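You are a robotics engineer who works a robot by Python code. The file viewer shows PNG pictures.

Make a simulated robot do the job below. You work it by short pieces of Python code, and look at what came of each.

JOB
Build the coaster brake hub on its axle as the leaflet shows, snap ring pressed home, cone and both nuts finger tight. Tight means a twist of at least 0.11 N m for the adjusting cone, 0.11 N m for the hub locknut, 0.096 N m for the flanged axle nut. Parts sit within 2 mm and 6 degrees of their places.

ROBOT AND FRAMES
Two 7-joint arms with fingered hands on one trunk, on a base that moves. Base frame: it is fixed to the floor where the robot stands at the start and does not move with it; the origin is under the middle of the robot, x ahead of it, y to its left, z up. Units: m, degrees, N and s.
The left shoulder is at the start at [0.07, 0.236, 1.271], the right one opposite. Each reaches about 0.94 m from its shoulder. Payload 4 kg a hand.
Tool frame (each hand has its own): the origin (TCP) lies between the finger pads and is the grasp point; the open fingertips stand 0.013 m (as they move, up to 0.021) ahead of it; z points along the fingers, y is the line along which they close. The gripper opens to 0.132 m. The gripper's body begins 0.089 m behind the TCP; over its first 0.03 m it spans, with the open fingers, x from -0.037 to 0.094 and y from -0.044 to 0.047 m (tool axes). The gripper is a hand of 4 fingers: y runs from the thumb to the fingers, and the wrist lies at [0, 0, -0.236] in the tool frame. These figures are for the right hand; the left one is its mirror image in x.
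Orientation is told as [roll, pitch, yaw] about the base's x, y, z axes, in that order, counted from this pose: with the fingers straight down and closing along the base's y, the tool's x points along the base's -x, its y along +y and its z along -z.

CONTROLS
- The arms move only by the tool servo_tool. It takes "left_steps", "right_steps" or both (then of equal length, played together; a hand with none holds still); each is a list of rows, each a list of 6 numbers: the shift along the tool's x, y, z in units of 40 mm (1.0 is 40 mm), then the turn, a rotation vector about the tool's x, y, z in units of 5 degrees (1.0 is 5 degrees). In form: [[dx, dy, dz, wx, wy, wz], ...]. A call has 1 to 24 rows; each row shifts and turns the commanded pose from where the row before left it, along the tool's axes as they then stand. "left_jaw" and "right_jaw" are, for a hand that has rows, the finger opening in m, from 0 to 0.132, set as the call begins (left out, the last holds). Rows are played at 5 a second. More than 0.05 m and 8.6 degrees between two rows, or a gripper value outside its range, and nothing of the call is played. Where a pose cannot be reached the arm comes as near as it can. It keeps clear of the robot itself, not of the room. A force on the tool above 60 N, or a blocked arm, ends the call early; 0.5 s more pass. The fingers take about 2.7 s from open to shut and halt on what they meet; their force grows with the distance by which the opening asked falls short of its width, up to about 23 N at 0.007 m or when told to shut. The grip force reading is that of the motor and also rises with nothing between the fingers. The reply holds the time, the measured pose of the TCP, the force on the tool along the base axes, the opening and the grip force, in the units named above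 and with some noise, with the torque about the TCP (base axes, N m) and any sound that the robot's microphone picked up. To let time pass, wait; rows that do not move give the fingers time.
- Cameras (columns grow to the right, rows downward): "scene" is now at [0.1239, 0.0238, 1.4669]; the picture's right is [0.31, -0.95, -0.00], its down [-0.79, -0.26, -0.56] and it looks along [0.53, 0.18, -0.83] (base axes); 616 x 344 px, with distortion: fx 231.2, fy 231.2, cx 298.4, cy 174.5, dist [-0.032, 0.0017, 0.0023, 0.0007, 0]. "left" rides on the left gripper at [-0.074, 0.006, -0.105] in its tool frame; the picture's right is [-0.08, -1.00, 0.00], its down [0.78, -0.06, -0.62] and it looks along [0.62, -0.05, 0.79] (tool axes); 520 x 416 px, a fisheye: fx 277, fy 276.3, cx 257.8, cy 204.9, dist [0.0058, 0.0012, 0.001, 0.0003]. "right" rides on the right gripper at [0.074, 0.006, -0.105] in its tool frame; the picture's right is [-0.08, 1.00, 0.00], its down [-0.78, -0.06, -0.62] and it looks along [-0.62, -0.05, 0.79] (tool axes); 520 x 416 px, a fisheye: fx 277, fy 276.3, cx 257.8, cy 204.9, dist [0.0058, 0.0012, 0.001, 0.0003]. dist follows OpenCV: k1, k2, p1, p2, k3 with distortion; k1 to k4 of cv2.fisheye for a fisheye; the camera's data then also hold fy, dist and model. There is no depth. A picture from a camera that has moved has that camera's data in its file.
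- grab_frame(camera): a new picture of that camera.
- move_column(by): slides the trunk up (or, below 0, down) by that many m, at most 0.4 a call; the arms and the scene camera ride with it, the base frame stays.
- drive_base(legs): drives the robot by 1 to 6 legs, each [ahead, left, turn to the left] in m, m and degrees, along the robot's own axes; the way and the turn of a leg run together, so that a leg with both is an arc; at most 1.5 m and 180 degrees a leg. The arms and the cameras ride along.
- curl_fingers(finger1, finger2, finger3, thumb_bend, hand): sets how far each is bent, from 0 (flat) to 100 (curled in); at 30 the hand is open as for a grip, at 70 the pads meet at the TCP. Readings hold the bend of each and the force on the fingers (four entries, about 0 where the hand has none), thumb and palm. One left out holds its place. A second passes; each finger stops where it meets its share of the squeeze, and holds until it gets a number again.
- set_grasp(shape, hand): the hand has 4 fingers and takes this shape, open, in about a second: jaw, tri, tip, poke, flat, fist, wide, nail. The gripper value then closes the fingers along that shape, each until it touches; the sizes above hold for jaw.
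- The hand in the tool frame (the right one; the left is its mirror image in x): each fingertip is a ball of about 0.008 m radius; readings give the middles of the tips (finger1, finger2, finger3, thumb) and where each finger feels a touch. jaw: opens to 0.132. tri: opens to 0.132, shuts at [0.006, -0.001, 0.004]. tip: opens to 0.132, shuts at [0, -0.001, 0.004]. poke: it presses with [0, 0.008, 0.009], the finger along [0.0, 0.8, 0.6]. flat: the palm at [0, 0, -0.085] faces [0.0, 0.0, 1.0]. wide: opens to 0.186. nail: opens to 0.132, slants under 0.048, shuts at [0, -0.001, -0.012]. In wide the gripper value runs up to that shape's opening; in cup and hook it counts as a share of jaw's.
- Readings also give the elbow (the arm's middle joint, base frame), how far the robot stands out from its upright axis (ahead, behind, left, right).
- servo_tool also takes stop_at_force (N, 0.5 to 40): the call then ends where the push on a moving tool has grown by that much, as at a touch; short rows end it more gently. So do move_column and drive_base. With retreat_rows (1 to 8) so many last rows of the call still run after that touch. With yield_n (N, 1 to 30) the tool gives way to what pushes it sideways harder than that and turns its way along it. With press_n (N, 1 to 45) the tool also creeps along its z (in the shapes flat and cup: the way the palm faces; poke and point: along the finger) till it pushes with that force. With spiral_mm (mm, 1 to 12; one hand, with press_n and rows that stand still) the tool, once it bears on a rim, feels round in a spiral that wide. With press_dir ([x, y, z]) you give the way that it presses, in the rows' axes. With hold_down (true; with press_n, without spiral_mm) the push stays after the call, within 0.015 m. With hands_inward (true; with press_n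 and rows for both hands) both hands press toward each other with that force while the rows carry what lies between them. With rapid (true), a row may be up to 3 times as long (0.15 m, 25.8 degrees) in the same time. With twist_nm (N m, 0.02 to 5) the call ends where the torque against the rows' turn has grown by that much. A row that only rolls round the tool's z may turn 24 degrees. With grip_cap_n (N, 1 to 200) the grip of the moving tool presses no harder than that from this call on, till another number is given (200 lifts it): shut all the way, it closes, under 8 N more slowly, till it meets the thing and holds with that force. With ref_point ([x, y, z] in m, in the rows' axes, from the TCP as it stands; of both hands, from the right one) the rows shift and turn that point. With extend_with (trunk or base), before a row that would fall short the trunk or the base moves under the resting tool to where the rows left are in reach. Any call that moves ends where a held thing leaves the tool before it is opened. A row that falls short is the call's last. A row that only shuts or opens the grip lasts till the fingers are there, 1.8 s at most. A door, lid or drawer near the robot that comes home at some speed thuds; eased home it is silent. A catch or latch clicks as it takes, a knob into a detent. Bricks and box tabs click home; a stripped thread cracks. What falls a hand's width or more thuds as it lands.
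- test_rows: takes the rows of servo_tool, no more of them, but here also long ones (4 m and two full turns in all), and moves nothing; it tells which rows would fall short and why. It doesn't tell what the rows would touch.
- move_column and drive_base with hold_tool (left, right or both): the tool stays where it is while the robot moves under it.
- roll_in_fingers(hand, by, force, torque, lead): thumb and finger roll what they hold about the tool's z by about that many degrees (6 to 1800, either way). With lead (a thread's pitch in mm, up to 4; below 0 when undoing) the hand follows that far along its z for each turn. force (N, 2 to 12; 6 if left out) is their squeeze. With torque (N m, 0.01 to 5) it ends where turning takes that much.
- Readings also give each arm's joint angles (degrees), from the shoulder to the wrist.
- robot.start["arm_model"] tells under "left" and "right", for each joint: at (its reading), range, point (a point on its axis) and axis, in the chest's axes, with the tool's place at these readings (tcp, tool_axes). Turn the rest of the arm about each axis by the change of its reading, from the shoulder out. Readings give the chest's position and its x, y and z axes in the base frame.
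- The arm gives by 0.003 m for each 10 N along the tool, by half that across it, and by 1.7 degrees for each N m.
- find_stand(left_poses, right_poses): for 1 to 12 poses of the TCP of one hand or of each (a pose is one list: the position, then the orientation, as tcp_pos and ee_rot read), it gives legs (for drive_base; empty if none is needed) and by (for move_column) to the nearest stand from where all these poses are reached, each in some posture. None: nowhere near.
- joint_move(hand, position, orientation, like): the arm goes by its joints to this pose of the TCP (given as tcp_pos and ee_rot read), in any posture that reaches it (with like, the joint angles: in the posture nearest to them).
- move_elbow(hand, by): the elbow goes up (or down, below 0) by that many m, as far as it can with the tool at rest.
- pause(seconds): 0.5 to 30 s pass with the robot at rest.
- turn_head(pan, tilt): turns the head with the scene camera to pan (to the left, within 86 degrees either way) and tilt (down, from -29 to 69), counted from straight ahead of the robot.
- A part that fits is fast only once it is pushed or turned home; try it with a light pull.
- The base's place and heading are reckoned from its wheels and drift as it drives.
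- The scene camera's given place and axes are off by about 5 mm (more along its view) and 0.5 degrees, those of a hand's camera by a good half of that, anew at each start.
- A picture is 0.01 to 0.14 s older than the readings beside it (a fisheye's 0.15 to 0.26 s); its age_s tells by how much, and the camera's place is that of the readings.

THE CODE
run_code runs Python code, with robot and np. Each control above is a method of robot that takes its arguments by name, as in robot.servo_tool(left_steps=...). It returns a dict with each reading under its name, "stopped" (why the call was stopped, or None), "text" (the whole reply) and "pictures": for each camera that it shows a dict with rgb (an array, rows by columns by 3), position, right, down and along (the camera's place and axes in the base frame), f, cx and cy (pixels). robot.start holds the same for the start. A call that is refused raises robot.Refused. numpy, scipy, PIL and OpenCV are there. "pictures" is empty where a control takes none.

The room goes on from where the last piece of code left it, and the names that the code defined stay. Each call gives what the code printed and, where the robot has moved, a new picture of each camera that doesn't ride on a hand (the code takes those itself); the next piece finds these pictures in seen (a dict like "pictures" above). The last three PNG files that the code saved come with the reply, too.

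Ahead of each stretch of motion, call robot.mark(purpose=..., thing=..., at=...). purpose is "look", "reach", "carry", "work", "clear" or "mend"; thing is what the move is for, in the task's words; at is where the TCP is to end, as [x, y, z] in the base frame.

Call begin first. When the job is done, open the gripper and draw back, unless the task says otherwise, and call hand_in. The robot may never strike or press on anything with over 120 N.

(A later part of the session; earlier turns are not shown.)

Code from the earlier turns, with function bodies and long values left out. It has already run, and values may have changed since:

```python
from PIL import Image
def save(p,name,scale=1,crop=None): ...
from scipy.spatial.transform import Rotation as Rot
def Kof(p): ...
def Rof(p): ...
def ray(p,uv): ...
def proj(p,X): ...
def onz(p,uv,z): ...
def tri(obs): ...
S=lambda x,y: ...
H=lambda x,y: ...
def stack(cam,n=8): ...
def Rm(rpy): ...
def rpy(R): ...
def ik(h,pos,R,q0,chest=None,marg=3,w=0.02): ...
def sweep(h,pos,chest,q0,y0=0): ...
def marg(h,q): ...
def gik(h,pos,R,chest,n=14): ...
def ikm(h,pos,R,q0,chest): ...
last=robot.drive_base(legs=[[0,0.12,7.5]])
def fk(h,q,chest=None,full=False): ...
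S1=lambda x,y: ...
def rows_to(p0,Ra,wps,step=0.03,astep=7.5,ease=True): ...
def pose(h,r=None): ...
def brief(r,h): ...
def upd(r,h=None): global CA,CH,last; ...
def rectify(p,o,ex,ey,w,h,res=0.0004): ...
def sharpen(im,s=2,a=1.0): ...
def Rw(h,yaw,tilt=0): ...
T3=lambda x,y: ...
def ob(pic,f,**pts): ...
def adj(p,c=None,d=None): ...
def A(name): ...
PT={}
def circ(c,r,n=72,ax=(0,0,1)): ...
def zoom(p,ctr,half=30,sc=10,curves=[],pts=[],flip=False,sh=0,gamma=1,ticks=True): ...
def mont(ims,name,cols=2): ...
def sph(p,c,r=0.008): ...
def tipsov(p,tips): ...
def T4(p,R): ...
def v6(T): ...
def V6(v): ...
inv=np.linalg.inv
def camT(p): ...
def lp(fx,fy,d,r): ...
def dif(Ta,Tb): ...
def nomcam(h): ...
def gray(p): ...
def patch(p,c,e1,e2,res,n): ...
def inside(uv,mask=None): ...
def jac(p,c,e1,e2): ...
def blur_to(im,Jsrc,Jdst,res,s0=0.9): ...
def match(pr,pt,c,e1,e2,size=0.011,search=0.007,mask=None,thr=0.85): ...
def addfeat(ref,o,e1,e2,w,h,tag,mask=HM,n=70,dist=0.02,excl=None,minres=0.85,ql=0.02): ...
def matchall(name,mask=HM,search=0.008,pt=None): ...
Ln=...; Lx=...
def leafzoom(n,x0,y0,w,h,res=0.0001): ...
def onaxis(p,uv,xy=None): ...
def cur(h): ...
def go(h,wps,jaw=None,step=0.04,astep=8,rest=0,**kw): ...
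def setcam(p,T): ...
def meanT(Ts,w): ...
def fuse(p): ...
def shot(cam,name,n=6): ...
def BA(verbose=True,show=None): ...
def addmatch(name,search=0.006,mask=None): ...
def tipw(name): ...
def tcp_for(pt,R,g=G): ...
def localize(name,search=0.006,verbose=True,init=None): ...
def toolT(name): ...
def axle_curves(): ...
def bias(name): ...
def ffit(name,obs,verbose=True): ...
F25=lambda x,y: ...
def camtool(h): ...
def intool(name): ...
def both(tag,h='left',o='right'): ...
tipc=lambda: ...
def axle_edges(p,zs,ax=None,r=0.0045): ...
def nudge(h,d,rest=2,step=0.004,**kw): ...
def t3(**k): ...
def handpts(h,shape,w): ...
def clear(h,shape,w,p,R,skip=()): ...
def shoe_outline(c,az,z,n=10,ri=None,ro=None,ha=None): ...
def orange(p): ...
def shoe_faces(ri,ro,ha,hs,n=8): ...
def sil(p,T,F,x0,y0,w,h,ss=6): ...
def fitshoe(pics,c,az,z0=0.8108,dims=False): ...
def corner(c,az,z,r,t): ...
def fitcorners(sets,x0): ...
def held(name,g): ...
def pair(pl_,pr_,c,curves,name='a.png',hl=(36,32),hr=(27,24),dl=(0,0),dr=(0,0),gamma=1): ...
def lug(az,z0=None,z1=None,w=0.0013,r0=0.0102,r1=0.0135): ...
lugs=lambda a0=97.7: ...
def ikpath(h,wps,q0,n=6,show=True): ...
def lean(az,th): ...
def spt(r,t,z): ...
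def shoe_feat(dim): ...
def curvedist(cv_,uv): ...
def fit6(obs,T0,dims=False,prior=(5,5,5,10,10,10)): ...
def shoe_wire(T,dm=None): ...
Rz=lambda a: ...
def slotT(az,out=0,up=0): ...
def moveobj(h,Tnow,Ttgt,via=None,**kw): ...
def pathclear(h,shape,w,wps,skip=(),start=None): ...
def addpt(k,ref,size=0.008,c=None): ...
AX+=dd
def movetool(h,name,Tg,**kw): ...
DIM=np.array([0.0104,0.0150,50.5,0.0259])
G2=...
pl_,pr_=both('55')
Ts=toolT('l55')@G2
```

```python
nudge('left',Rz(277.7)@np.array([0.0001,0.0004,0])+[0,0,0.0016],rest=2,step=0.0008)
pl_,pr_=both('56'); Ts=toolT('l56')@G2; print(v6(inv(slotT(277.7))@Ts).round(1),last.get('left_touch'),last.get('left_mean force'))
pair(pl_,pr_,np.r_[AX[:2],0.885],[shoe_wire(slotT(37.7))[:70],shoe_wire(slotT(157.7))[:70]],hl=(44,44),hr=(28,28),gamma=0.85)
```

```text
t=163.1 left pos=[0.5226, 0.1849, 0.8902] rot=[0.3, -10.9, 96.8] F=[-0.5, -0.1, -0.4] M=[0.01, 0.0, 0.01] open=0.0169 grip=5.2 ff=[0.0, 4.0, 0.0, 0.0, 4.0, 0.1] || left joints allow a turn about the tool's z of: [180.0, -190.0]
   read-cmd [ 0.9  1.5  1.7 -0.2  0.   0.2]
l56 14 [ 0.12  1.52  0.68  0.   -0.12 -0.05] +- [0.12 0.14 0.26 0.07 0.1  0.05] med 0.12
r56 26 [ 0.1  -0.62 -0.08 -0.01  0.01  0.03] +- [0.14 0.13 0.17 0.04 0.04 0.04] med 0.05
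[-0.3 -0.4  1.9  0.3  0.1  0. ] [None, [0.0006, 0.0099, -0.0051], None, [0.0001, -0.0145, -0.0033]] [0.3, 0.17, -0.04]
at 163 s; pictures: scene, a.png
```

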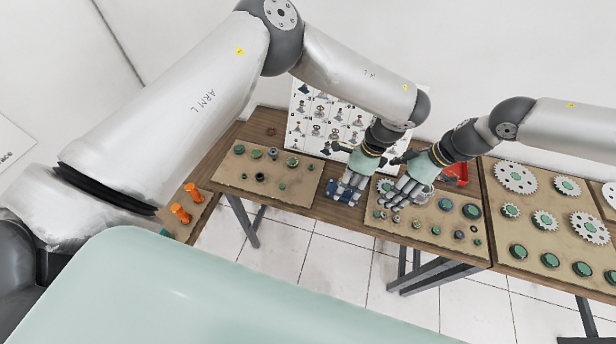

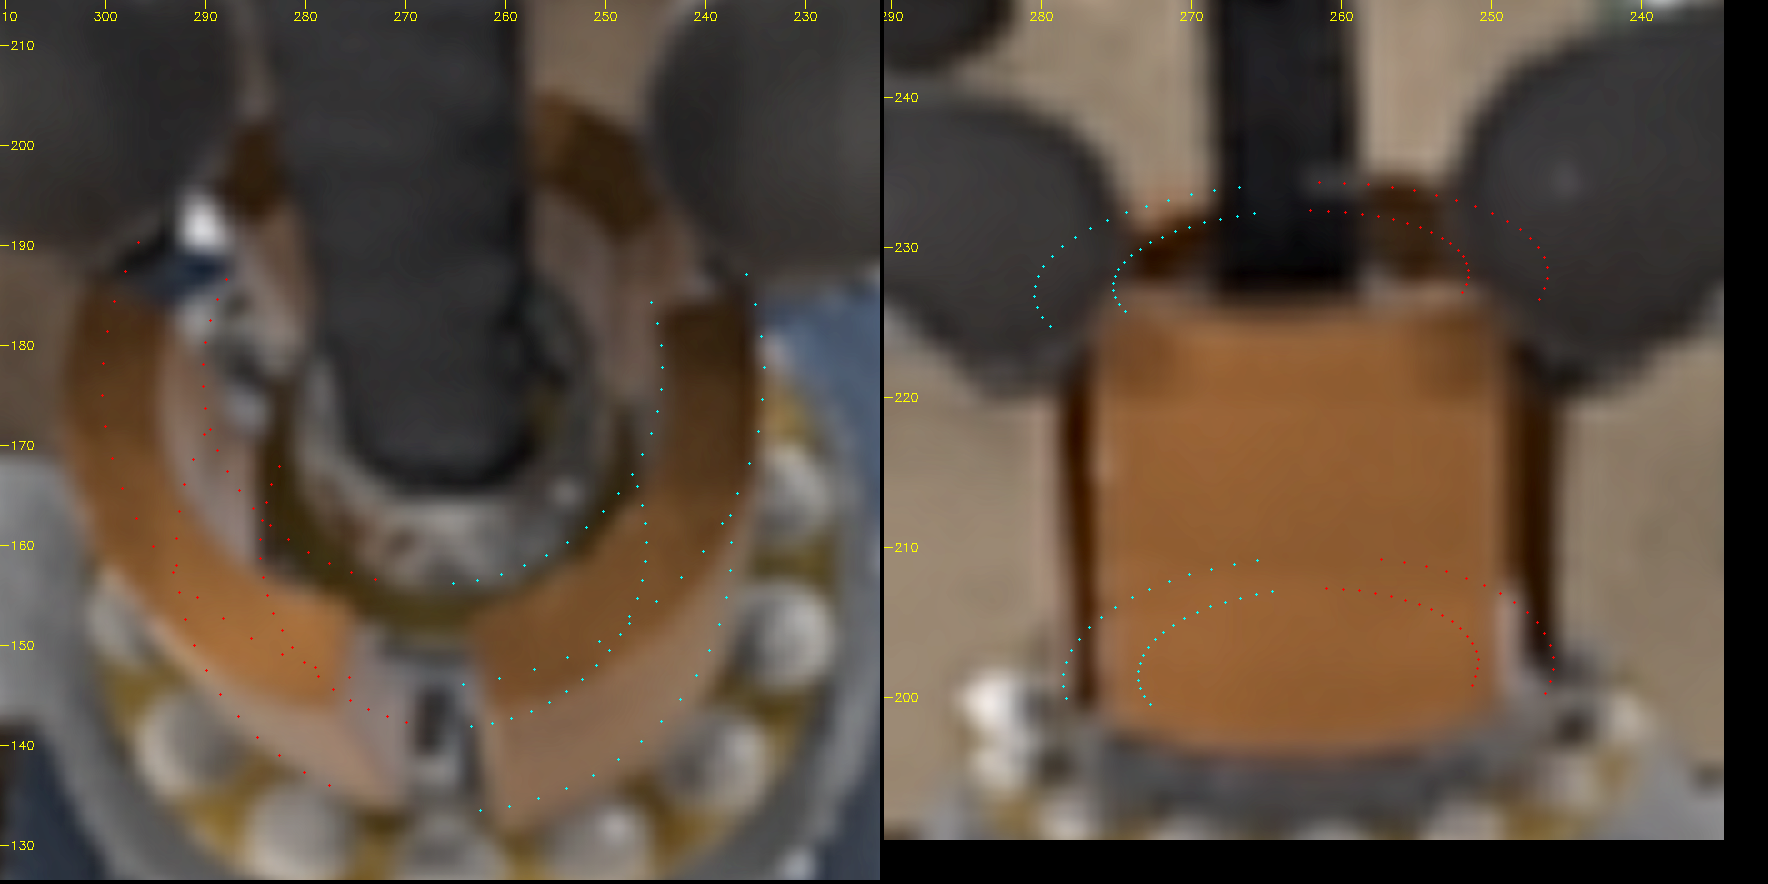

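```python
import inspect
print(cur('left'),cur('right'))
```

```text
<lambda> ()
<lambda> (a0=97.7)
(array([0.5217, 0.1834, 0.8885]), array([[ 0.1136, -0.9932, -0.0268],
       [-0.9748, -0.1166,  0.1902],
       [-0.192 ,  0.0046, -0.9814]])) (array([0.5337, 0.0738, 0.9257]), array([[ 0.1233, -0.9907, -0.0575],
       [-0.905 , -0.136 ,  0.403 ],
       [-0.4071,  0.0024, -0.9134]]))
at 163 s; pictures: none, as the robot has not moved
```

```python
pl_,pr_=both('57')
c=np.r_[AX[:2],0.885]
pair(pl_,pr_,c,[],name='a.png')
```

```text
l57 14 [ 0.13  1.52  0.69  0.   -0.12 -0.05] +- [0.12 0.14 0.26 0.07 0.1  0.05] med 0.12
r57 26 [ 0.1  -0.62 -0.08 -0.01  0.01  0.03] +- [0.14 0.13 0.17 0.04 0.04 0.04] med 0.05
at 163 s; pictures: a.png
```

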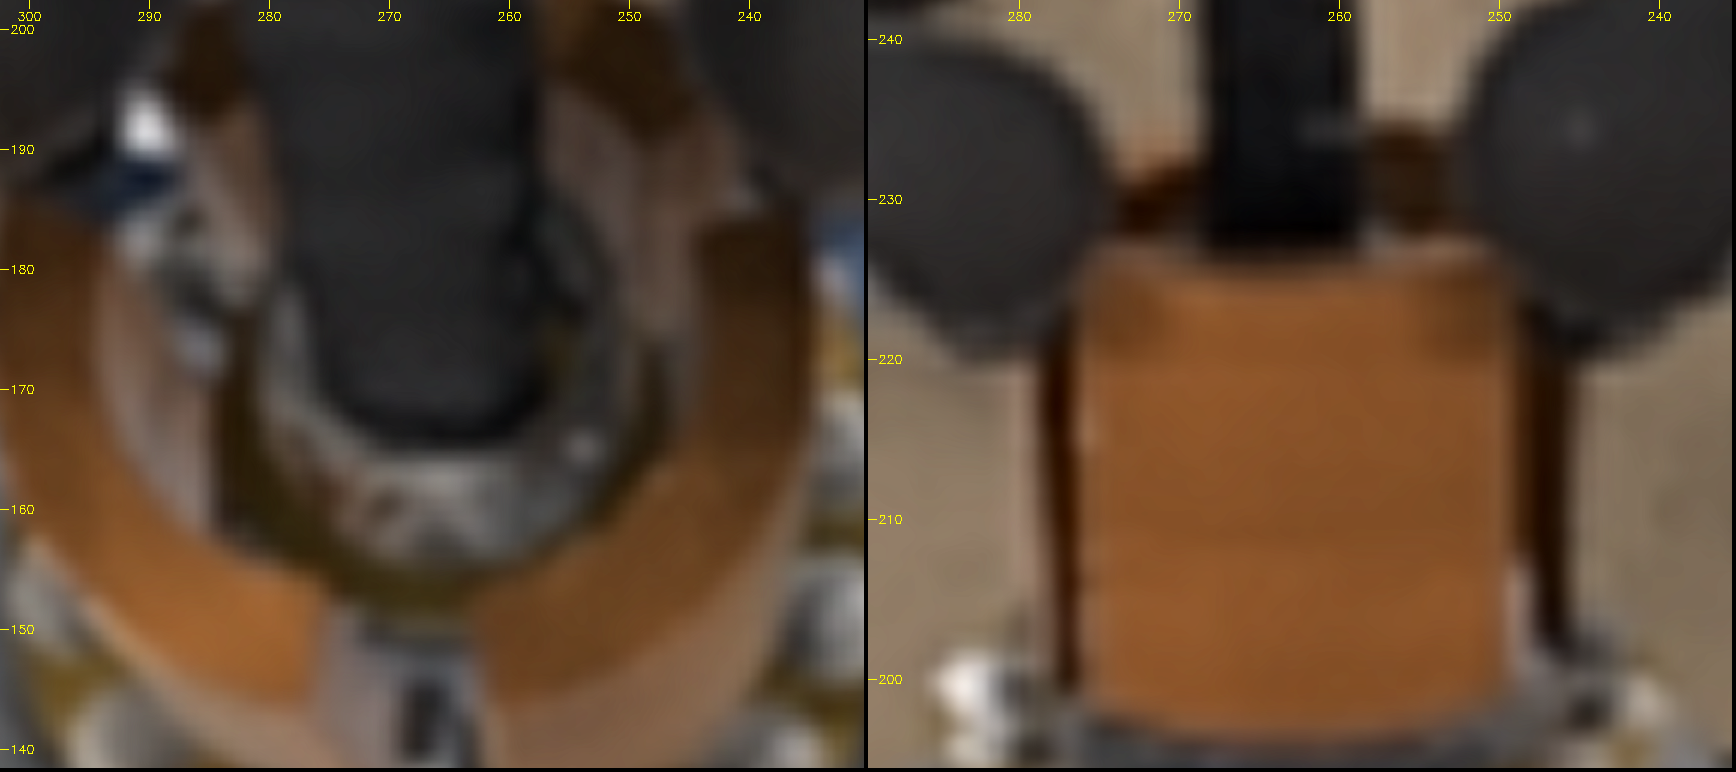

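```python
cv=[shoe_wire(slotT(37.7)),shoe_wire(slotT(157.7)),shoe_wire(toolT('l57')@G2)]
pair(pl_,pr_,np.r_[AX[:2],0.888],cv,name='a.png',hl=(55,48),hr=(40,36))
pair(pl_,pr_,np.r_[AX[:2],0.888],[],name='b.png',hl=(55,48),hr=(40,36),gamma=0.6)
print(last.get('left_touch'), last.get('left_opening'), {k:v for k,v in last.items() if k.startswith('left')})
print(last['text'])
```

```text
[None, [0.0006, 0.0099, -0.0051], None, [0.0001, -0.0145, -0.0033]] 0.0169 {'left_tcp_pos': [0.5226, 0.1849, 0.8902], 'left_ee_rot': [0.3, -10.9, 96.8], 'left_force': [-0.5, -0.1, -0.4], 'left_mean force': [0.3, 0.17, -0.04], 'left_moment': [0.01, 0.0, 0.01], 'left_opening': 0.0169, 'left_grasp_force': 5.2, 'left_shape': 'nail', 'left_bend': [23.0, 72.0, 22.0, 53.0], 'left_finger forces': [0.0, 4.0, 0.0, 0.0, 4.0, 0.1], 'left_fingertips': [[-0.0229, 0.0823, 0.0014], [-0.0001, 0.015, -0.0118], [0.0234, 0.0821, 0.0012], [0.0006, -0.0207, -0.0123]], 'left_touch': [None, [0.0006, 0.0099, -0.0051], None, [0.0001, -0.0145, -0.0033]], 'left_joint angles': [103.3, -8.4, -125.7, 76.6, -67.2, 19.9, -7.6], 'left_elbow': [0.371, 0.3327, 1.3313], "left joints allow a turn about the tool's z of": [180.0, -190.0]}
t: 163.1
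left_tcp_pos: [0.5226, 0.1849, 0.8902]
left_ee_rot: [0.3, -10.9, 96.8]
left_force: [-0.5, -0.1, -0.4]
left_mean force: [0.3, 0.17, -0.04]
left_moment: [0.01, 0.0, 0.01]
left_opening: 0.0169
left_grasp_force: 5.2
left_shape: nail
left_bend: [23.0, 72.0, 22.0, 53.0]
left_finger forces: [0.0, 4.0, 0.0, 0.0, 4.0, 0.1]
left_fingertips: [[-0.0229, 0.0823, 0.0014], [-0.0001, 0.015, -0.0118], [0.0234, 0.0821, 0.0012], [0.0006, -0.0207, -0.0123]]
left_touch: [-, [0.0006, 0.0099, -0.0051], -, [0.0001, -0.0145, -0.0033]]
left_joint angles: [103.3, -8.4, -125.7, 76.6, -67.2, 19.9, -7.6]
left_elbow: [0.371, 0.3327, 1.3313]
right_tcp_pos: [0.5346, 0.0735, 0.9276]
right_ee_rot: [0.1, -24.1, 97.5]
right_force: [0.5, -0.4, -0.1]
right_mean force: [-0.23, 0.5, -0.01]
right_moment: [-0.01, -0.03, -0.03]
right_opening: 0.132
right_grasp_force: 0.0
right_shape: jaw
right_bend: [30.0, 30.0, 30.0, 30.0]
right_finger forces: [0.0, 0.0, 0.1, 0.0, 0.0, 0.0]
right_fingertips: [[0.0227, 0.0747, 0.0049], [0.0, 0.0736, 0.005], [-0.023, 0.0741, 0.0053], [0.0002, -0.0749, 0.0037]]
right_joint angles: [106.2, 40.1, -123.9, 104.0, -42.4, 17.1, -23.8]
right_elbow: [0.3952, -0.265, 1.3336]
left joints allow a turn about the tool's z of: [180.0, -190.0]
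trunk travel left (down, up): [-0.751, 0.189]
robot x, y, heading: [-0.0037, 0.1164, 7.8]
stands out: [0.618, 0.288, 0.299, 0.523]
chest position: [-0.0016, 0.1199, 1.2706]
chest axes: [[0.9911, 0.133, -0.0041], [-0.133, 0.9911, 0.0013], [0.0042, -0.0007, 1.0]]
head pan, tilt: [18.2, 55.6]
at 163 s; pictures: a.png, b.png
```

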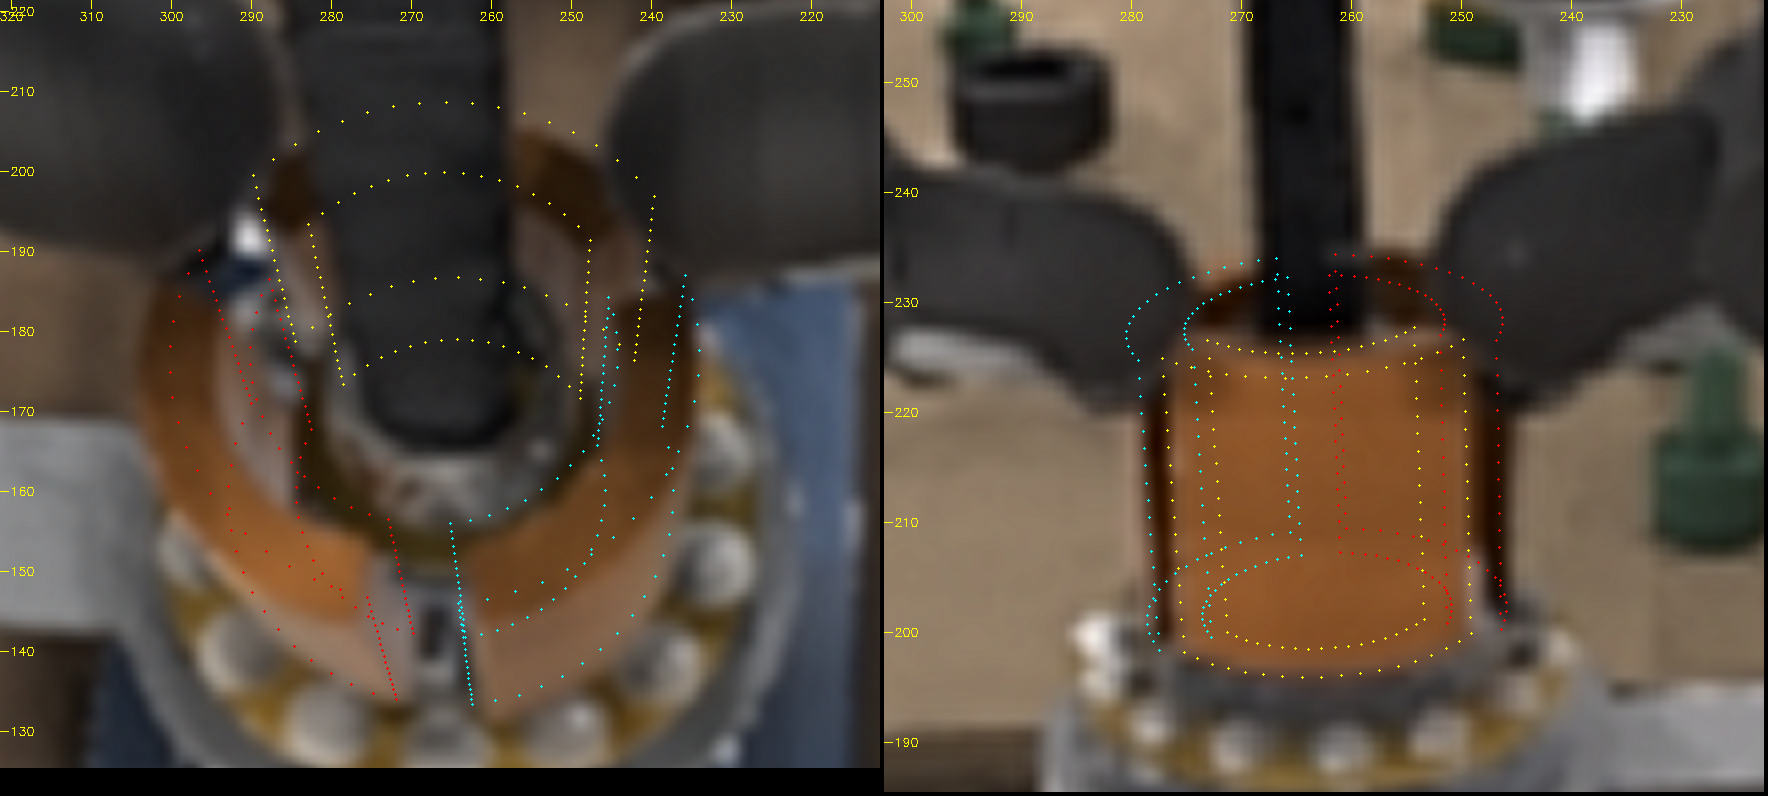

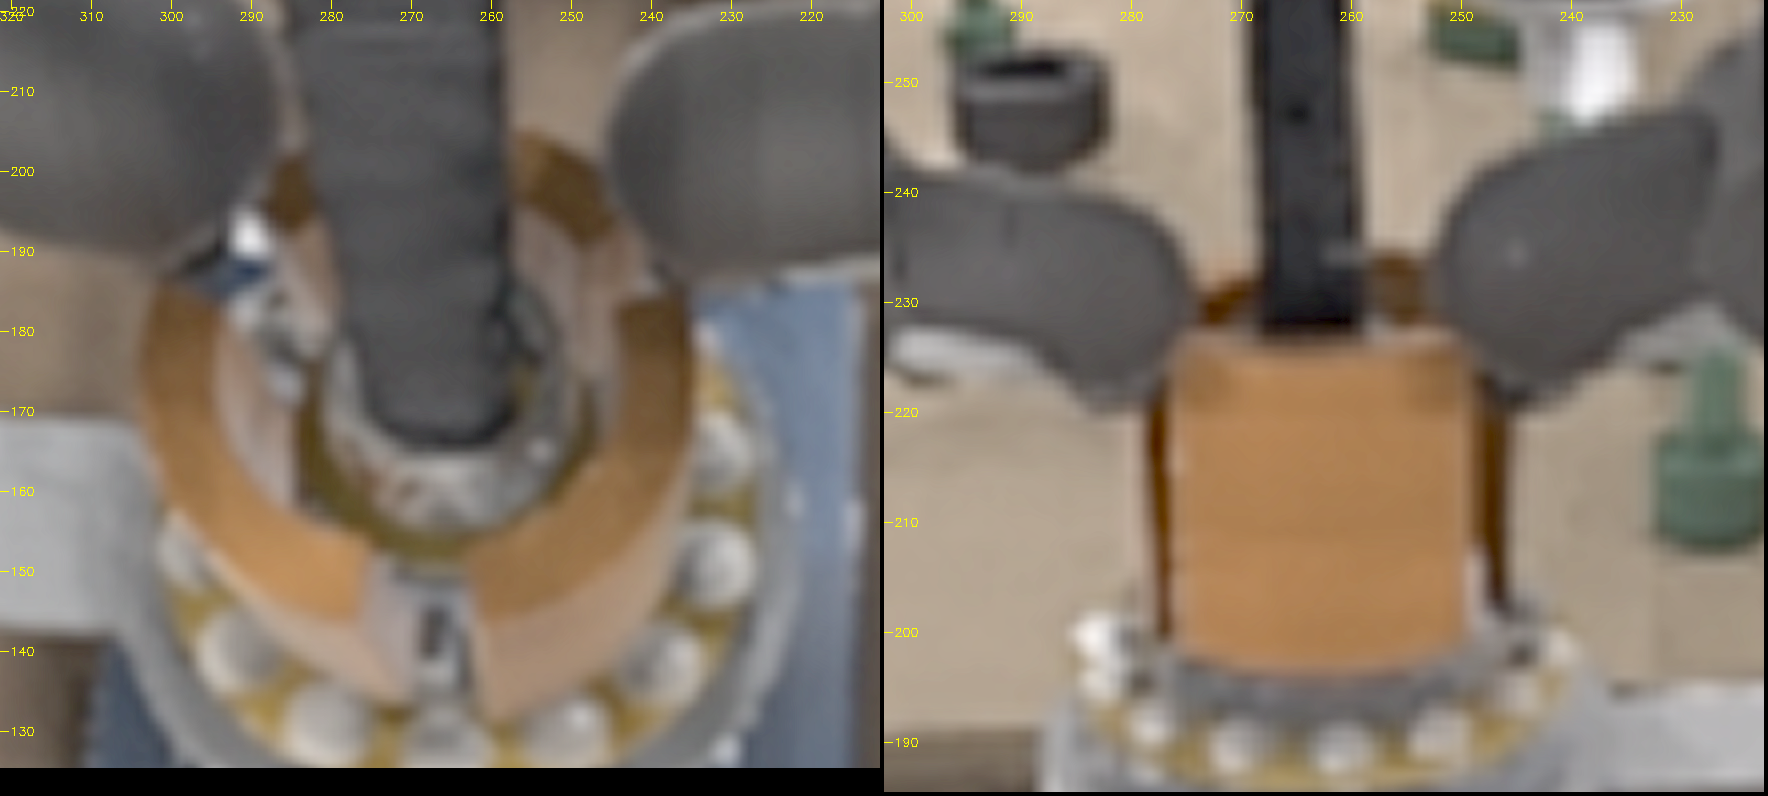

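```python
robot.mark(purpose='carry',thing='third brake shoe',at=[0.522,0.182,0.889])
Ts=toolT('l57')@G2
print('now',dif(Ts,slotT(277.7)).round(2), (inv(slotT(277.7))@Ts)[:3,3]*1000, np.degrees(Rot.from_matrix((inv(slotT(277.7))@Ts)[:3,:3]).as_rotvec()))
# tilt about the foot (radial 11 mm)
piv=T4([0.011,0,0],np.eye(3))
Tt=slotT(277.7,out=-0.0003,up=0.0019)@piv@T4([0,0,0],Rot.from_euler('y',3.3,degrees=True).as_matrix())@inv(piv)
print('top shift',((Tt@[0.011,0,0.026,1])-(Ts@[0.011,0,0.026,1]))[:3]*1000,'foot shift',((Tt@[0.011,0,0,1])-(Ts@[0.011,0,0,1]))[:3]*1000)
```

```text
now [-0.39  0.24  1.91  0.13 -0.27  0.01] [-0.2902 -0.3544  1.9084] [0.2895 0.0924 0.0137]
top shift [ 0.6724 -1.3672 -0.0334] foot shift [0.3473 0.0568 0.0093]
at 163 s; pictures: none, as the robot has not moved
```

```python
Tt=Ts@piv@T4([0,0,0],Rot.from_euler('y',3.2,degrees=True).as_matrix())@inv(piv)
r=moveobj('left',Ts,Tt,rest=3)
pl_,pr_=both('58')
Ts=toolT('l58')@G2
print((inv(slotT(277.7))@Ts)[:3,3]*1000, np.degrees(Rot.from_matrix((inv(slotT(277.7))@Ts)[:3,:3]).as_rotvec()), (inv(slotT(277.7))@Ts@[0.011,0,0,1])[:3]*1000)
cv=[shoe_wire(slotT(37.7)),shoe_wire(slotT(157.7)),shoe_wire(Ts)]
pair(pl_,pr_,np.r_[AX[:2],0.888],cv,name='a.png',hl=(55,48),hr=(40,36),gamma=0.7)
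```

```text
t=164.1 left pos=[0.5225, 0.1843, 0.8899] rot=[0.3, -14.0, 96.6] F=[-0.5, -0.2, -0.3] M=[0.0, -0.02, -0.01] open=0.0169 grip=4.6 ff=[0.0, 4.0, 0.0, 0.1, 4.1, 0.1] || left joints allow a turn about the tool's z of: [180.0, -190.0]
   read-cmd [ 0.7  2.   1.4 -0.3 -0.1 -0.1]
l58 13 [ 0.35  1.43  0.81 -0.02 -0.02 -0.06] +- [0.14 0.15 0.28 0.08 0.11 0.05] med 0.11
r58 26 [-0.04 -0.83 -0.05  0.    0.01  0.04] +- [0.14 0.13 0.17 0.04 0.04 0.04] med 0.04
[-0.5183 -0.0611  2.2902] [ 0.2024  3.2571 -0.0345] [10.464  -0.0666  1.6652]
at 165 s; pictures: scene, a.png
```

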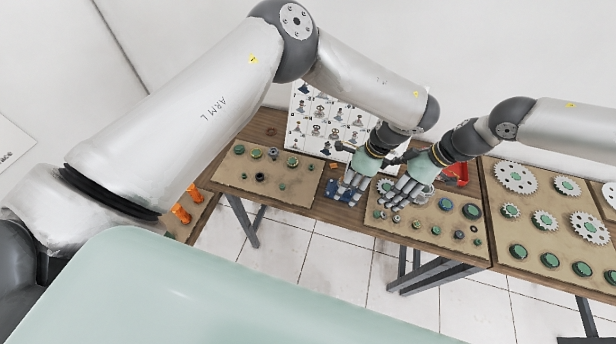

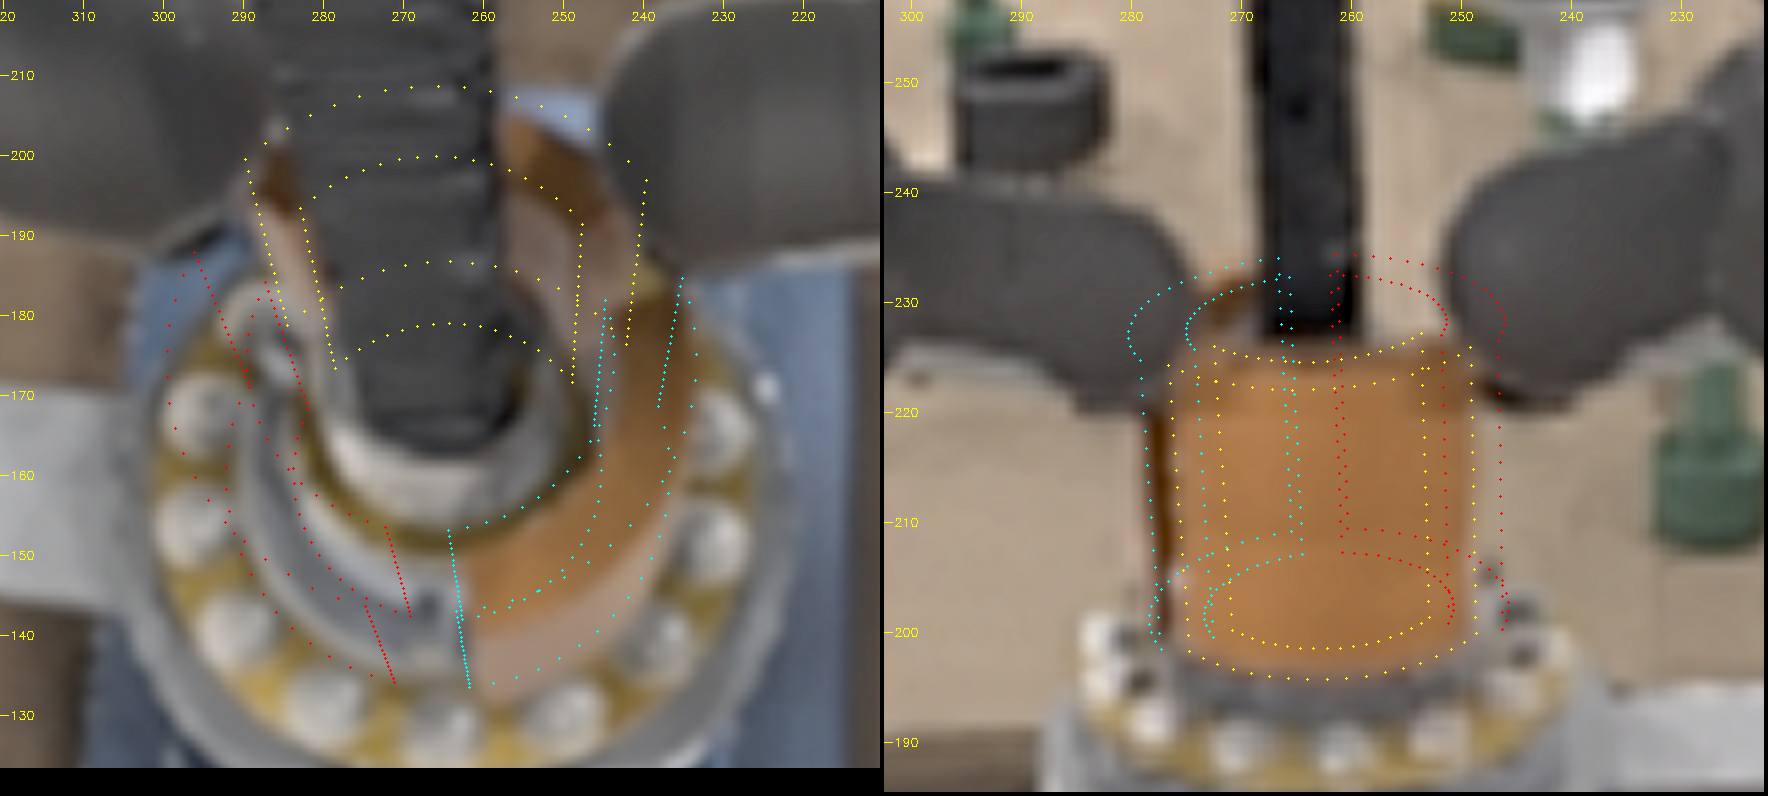

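```python
print(last['text'][-400:])
ps=shot('scene','s58')
save(pl_,'a.png',2); save(pr_,'b.png',2)
Image.fromarray(zoom(ps,(340,180),(60,45),12,sh=0.7)).save('c.png')
```

```text
-23.8]
right_elbow: [0.3952, -0.265, 1.3336]
left joints allow a turn about the tool's z of: [180.0, -190.0]
trunk travel left (down, up): [-0.751, 0.189]
robot x, y, heading: [-0.0037, 0.1164, 7.8]
stands out: [0.618, 0.288, 0.302, 0.524]
chest position: [-0.0015, 0.1199, 1.2706]
chest axes: [[0.9911, 0.133, -0.0041], [-0.133, 0.9911, 0.0013], [0.0042, -0.0008, 1.0]]
head pan, tilt: [18.2, 55.6]
at 165 s; pictures: a.png, b.png, c.png
```

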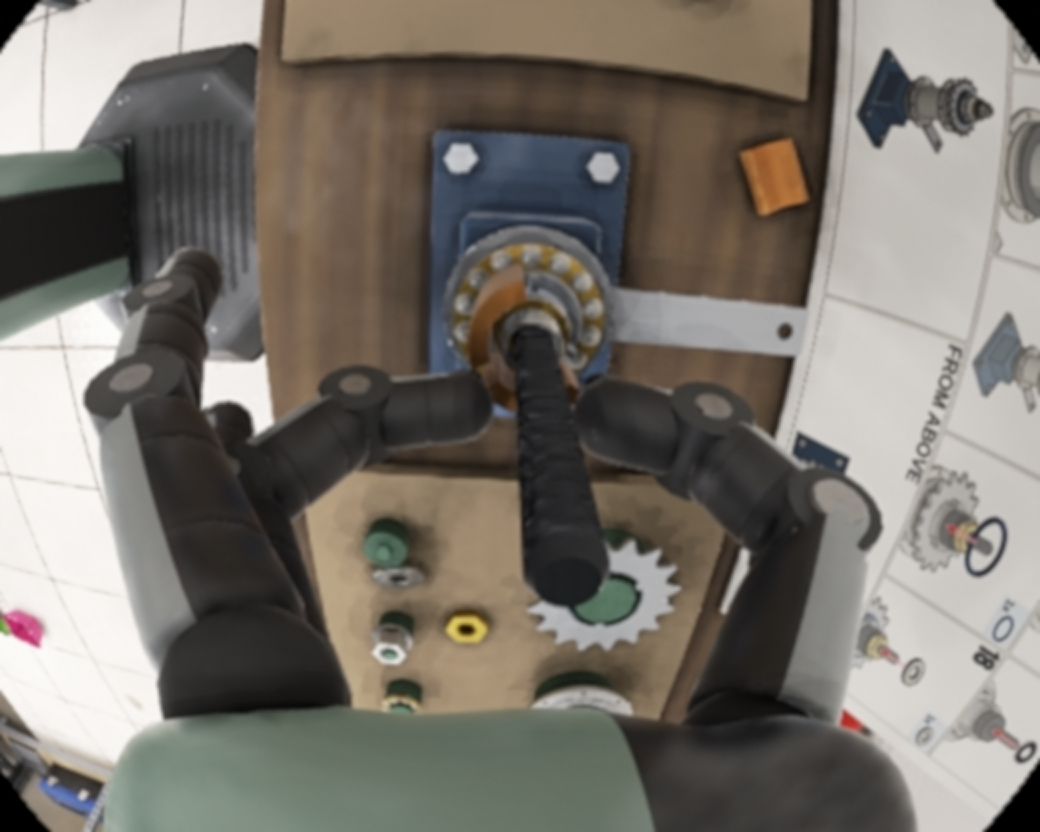

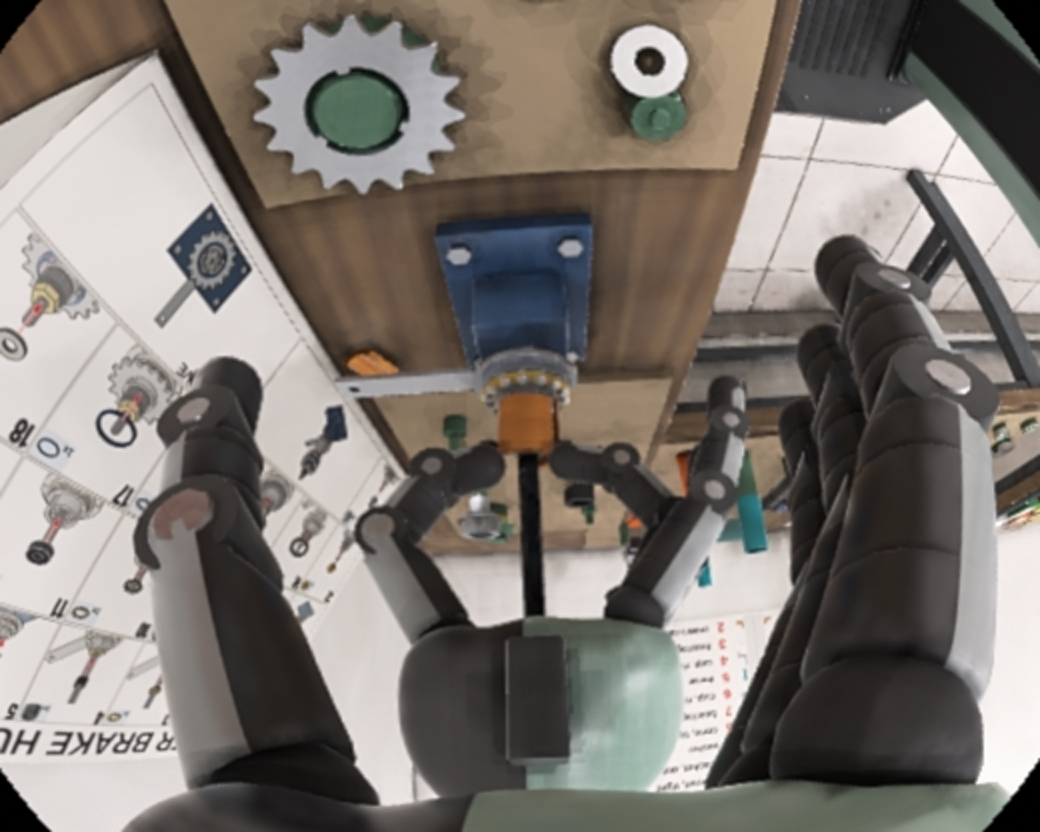

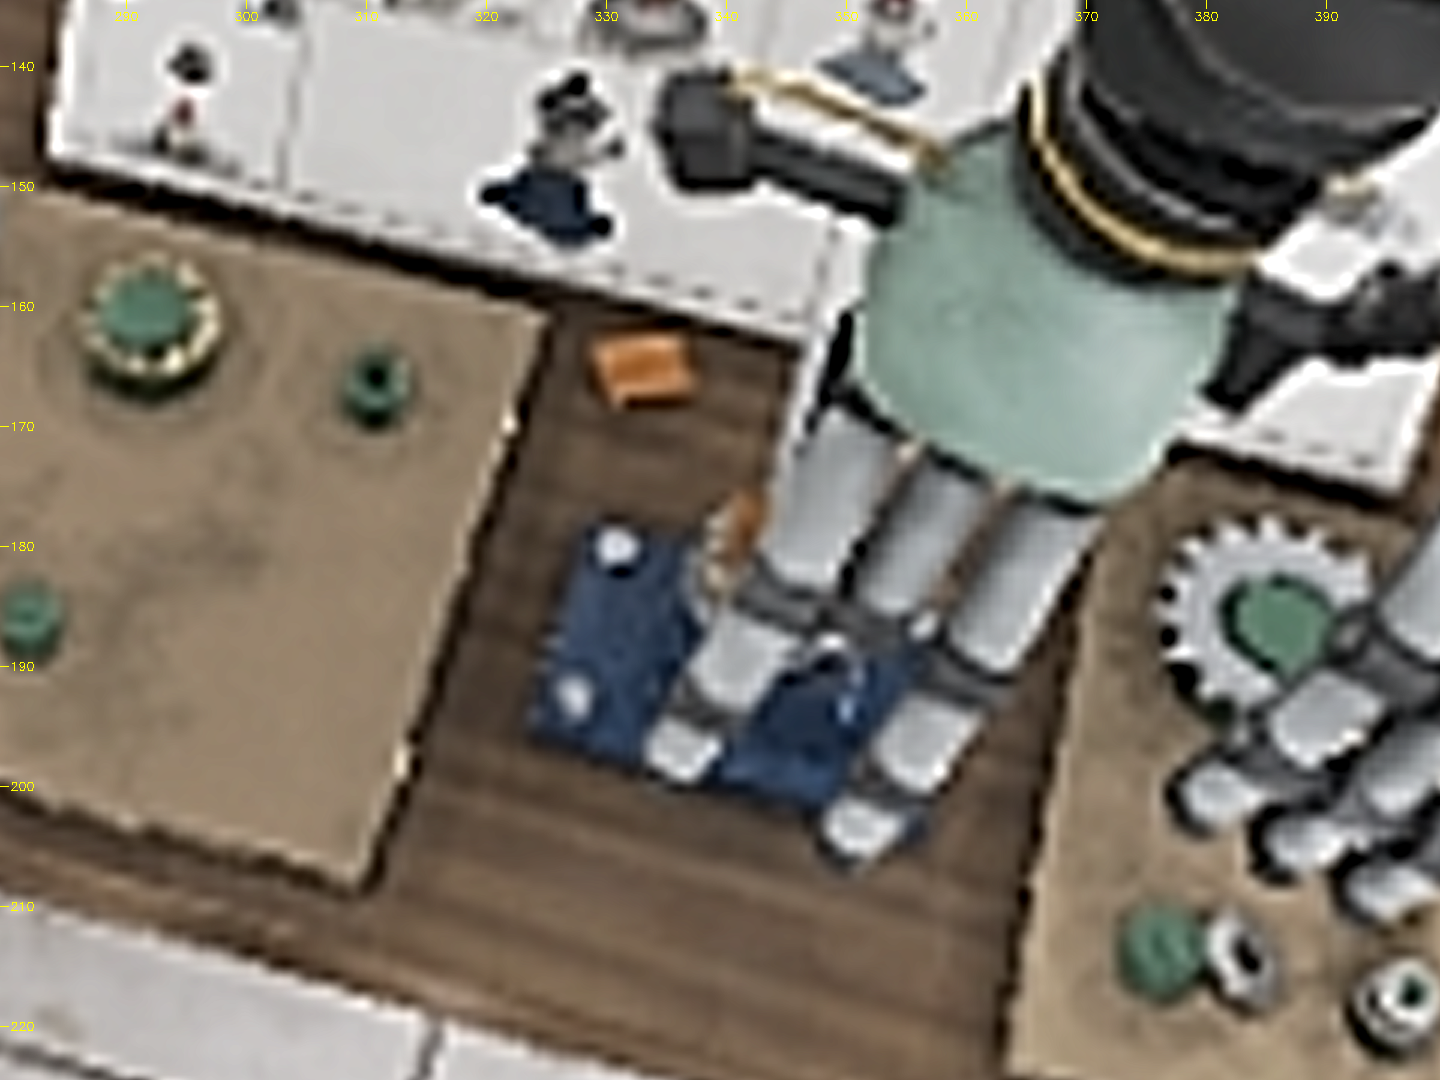

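```python
robot.mark(purpose='clear',thing='third brake shoe',at=[0.522,0.182,0.889])
r=go('left',[],jaw=0.033,rest=5)
pl_,pr_=both('59')
cv=[shoe_wire(slotT(277.7)),shoe_wire(slotT(157.7))]
pair(pl_,pr_,np.r_[AX[:2],0.888],cv,name='a.png',hl=(55,48),hr=(40,36),gamma=0.7)
```

```text
t=167.4 left pos=[0.5225, 0.1842, 0.8899] rot=[0.3, -14.0, 96.6] F=[-0.8, -0.2, 0.9] M=[0.0, -0.03, -0.01] open=0.0335 grip=0.1 ff=[0.1, 0.0, 0.0, 0.0, 0.0, 0.0] || left joints allow a turn about the tool's z of: [180.0, -190.0]
   read-cmd [ 0.7  1.9  1.4 -0.3 -0.1 -0.1]
l59 11 [ 0.29  1.46  0.7   0.01 -0.09 -0.03] +- [0.14 0.15 0.28 0.08 0.11 0.05] med 0.09
r59 26 [ 0.02 -0.78 -0.05  0.01  0.    0.04] +- [0.14 0.13 0.17 0.04 0.04 0.04] med 0.04
at 167 s; pictures: scene, a.png
```

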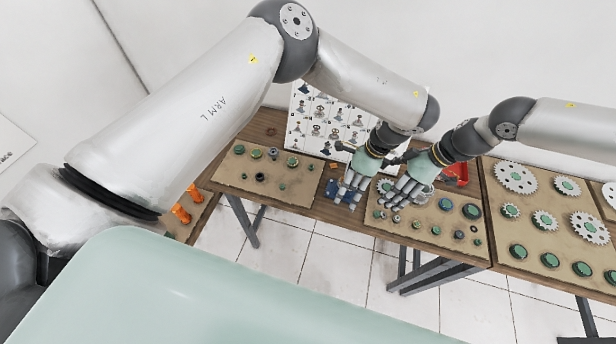

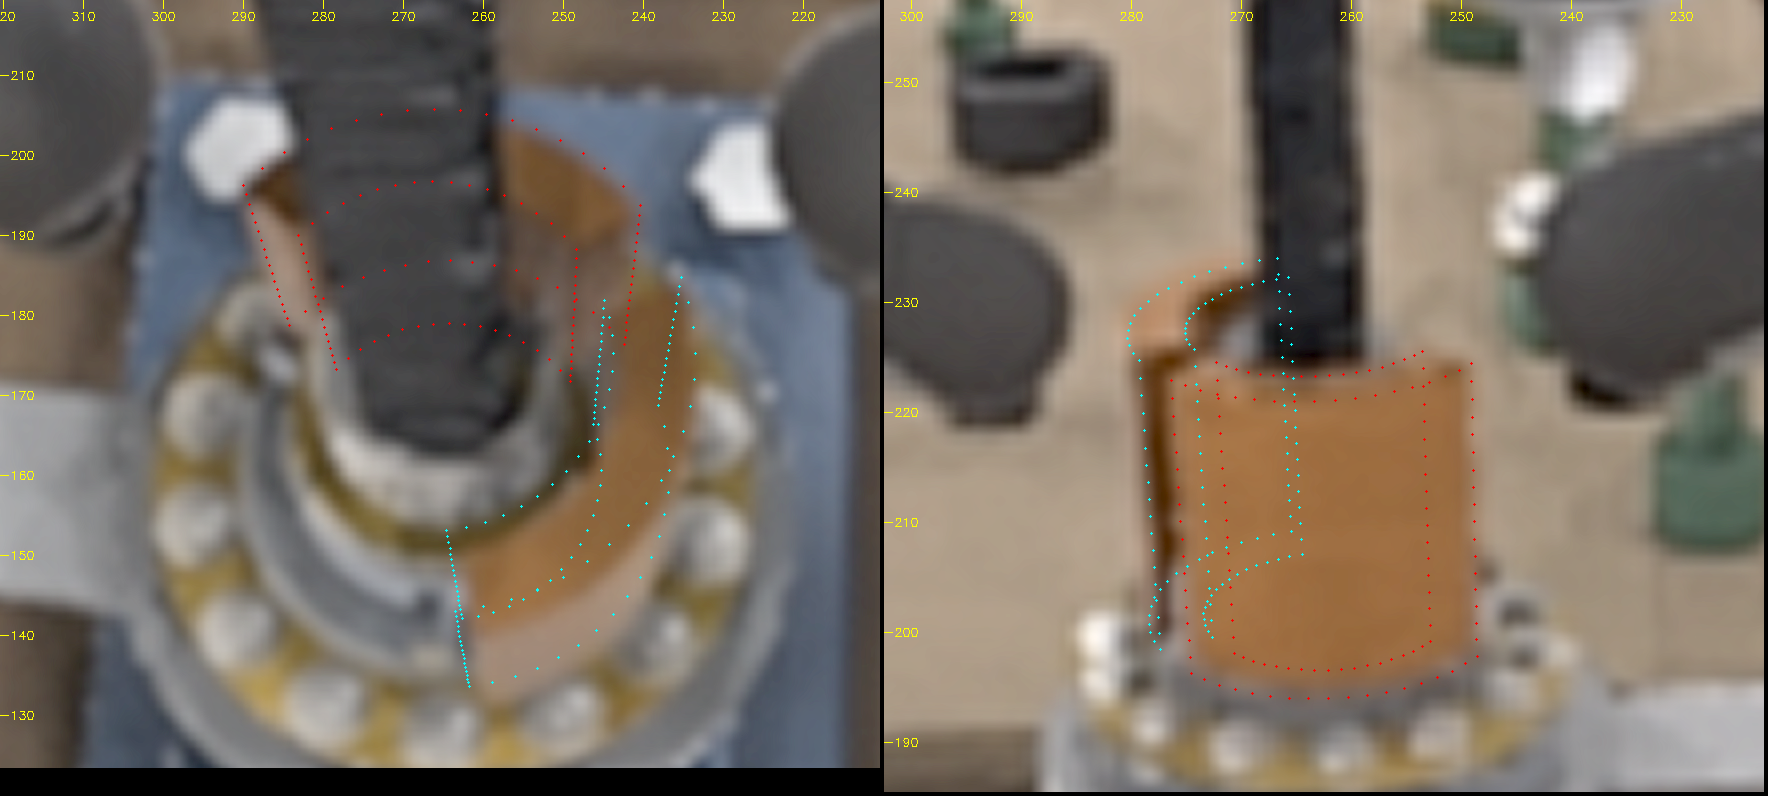

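```python
c=onz(pl_,(387,88),0.805); print(c)
mont([zoom(pl_,proj(pl_,c),30,14,sh=0.7),zoom(pr_,proj(pr_,c),20,21,sh=0.7,flip=True)],'a.png')
print(DIM)
import linecache
ks=[k for k in linecache.cache if not k.startswith('/')]; print(len(ks),ks[:5],ks[-3:])
print(PT['lBL'],PT['lBR'],PT['hole'],Lx,Ln)
```

```text
[0.6099 0.2571 0.805 ]
[ 0.0104  0.015  50.5     0.0259]
108 ['code0', 'code1', 'code2', 'code3', 'code4'] ['code105', 'code106', 'code107']
[0.608  0.4585 0.8039] [0.6635 0.0424 0.8051] [0.6055 0.2046 0.8529] [ 0.1326 -0.9912  0.    ] [-0.8605 -0.1151  0.4962]
at 167 s; pictures: a.png
```

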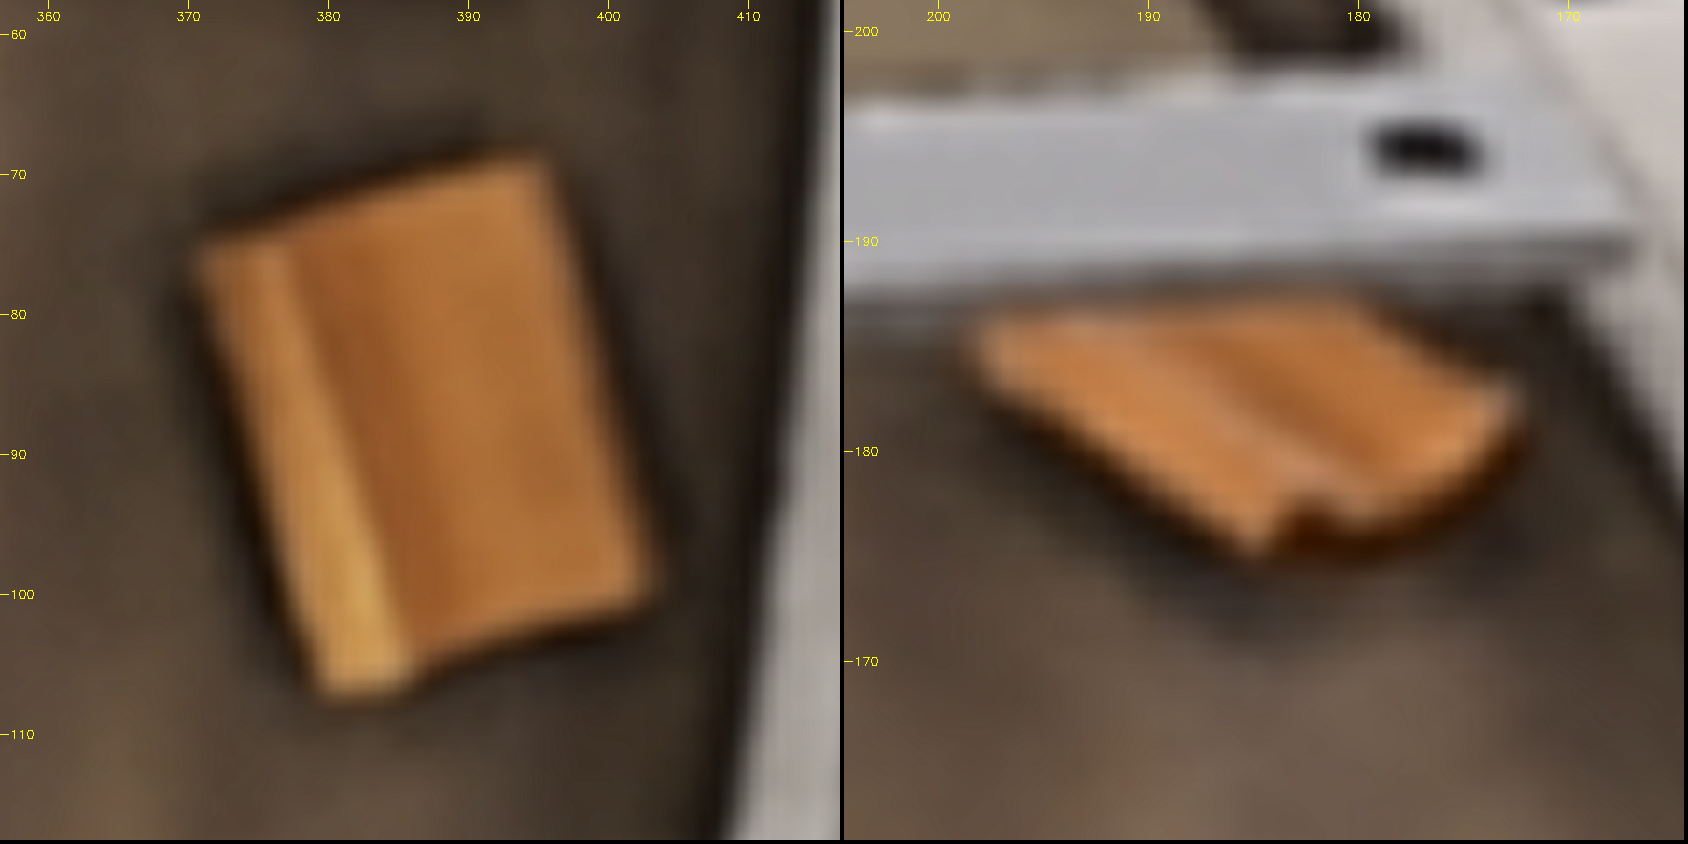

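```python
ZT=0.802
c4=np.array([onz(pl_,u,0.8075) for u in [(371,75.5),(395.5,68.5),(403.5,99.5),(379.5,107.5)]]); print(c4)
ua=(c4[3]+c4[2]-c4[0]-c4[1]); ua/=np.linalg.norm(ua); print(np.degrees(np.arctan2(ua[1],ua[0])))
Rl=np.c_[[0,0,-1],np.cross(ua,[0,0,-1]),ua]
T0=T4(c4.mean(0)*[1,1,0]+[0,0,ZT+0.015]-ua*0.013,Rl); print(Rl)
Tf,dm=fit6([(pl_,[('bo+',(371,75.5)),('bo-',(395.5,68.5)),('to-',(403,99.5)),('to+',(379.7,107.3)),('bi+',(376.5,74.5)),('ti+',(386,105.5))]),(pr_,[('to+',(185,175.3)),('to-',(171.8,181)),('ti+',(183,178)),('ti-',(173,183)),('bo+',(198.3,185))])],T0,prior=(4,4,4,4,4,4)) if Rl[0,1]<0 else (None,None)
print(Tf, Tf@[0.015,0,0.013,1])
for k in ['bLF','bLN','bRF','mLfr','mLnr','hole','mRfl']: print(k,PT[k])
for u in [(402,154),(397,178),(306,143),(303,170)]: print('arm',onz(pl_,u,0.853))
for u in [(217,66),(314,72)]: print('plate',onz(pl_,u,0.812))
for u in [(419,10),(417,70),(406,135)]: print('leaf',onz(pl_,u,0.803))
mont([zoom(pl_,proj(pl_,c),30,14,[shoe_wire(Tf)],sh=0.7),zoom(pr_,proj(pr_,c),20,21,[shoe_wire(Tf)],sh=0.7,flip=True)],'a.png')
for h in ['left','right']:
    print(h,[j['range'] for j in robot.start['arm_model'][h]['joints']] if 'joints' in robot.start['arm_model'][h] else robot.start['arm_model'][h].keys())
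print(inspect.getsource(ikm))
```

```text
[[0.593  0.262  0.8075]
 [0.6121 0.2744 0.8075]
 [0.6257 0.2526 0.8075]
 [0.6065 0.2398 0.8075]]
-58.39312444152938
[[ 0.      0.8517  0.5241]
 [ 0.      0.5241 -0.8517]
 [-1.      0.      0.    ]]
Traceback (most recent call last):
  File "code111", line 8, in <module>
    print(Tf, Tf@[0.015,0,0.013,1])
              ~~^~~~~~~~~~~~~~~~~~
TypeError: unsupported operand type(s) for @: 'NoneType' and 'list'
at 167 s; pictures: none, as the robot has not moved
```

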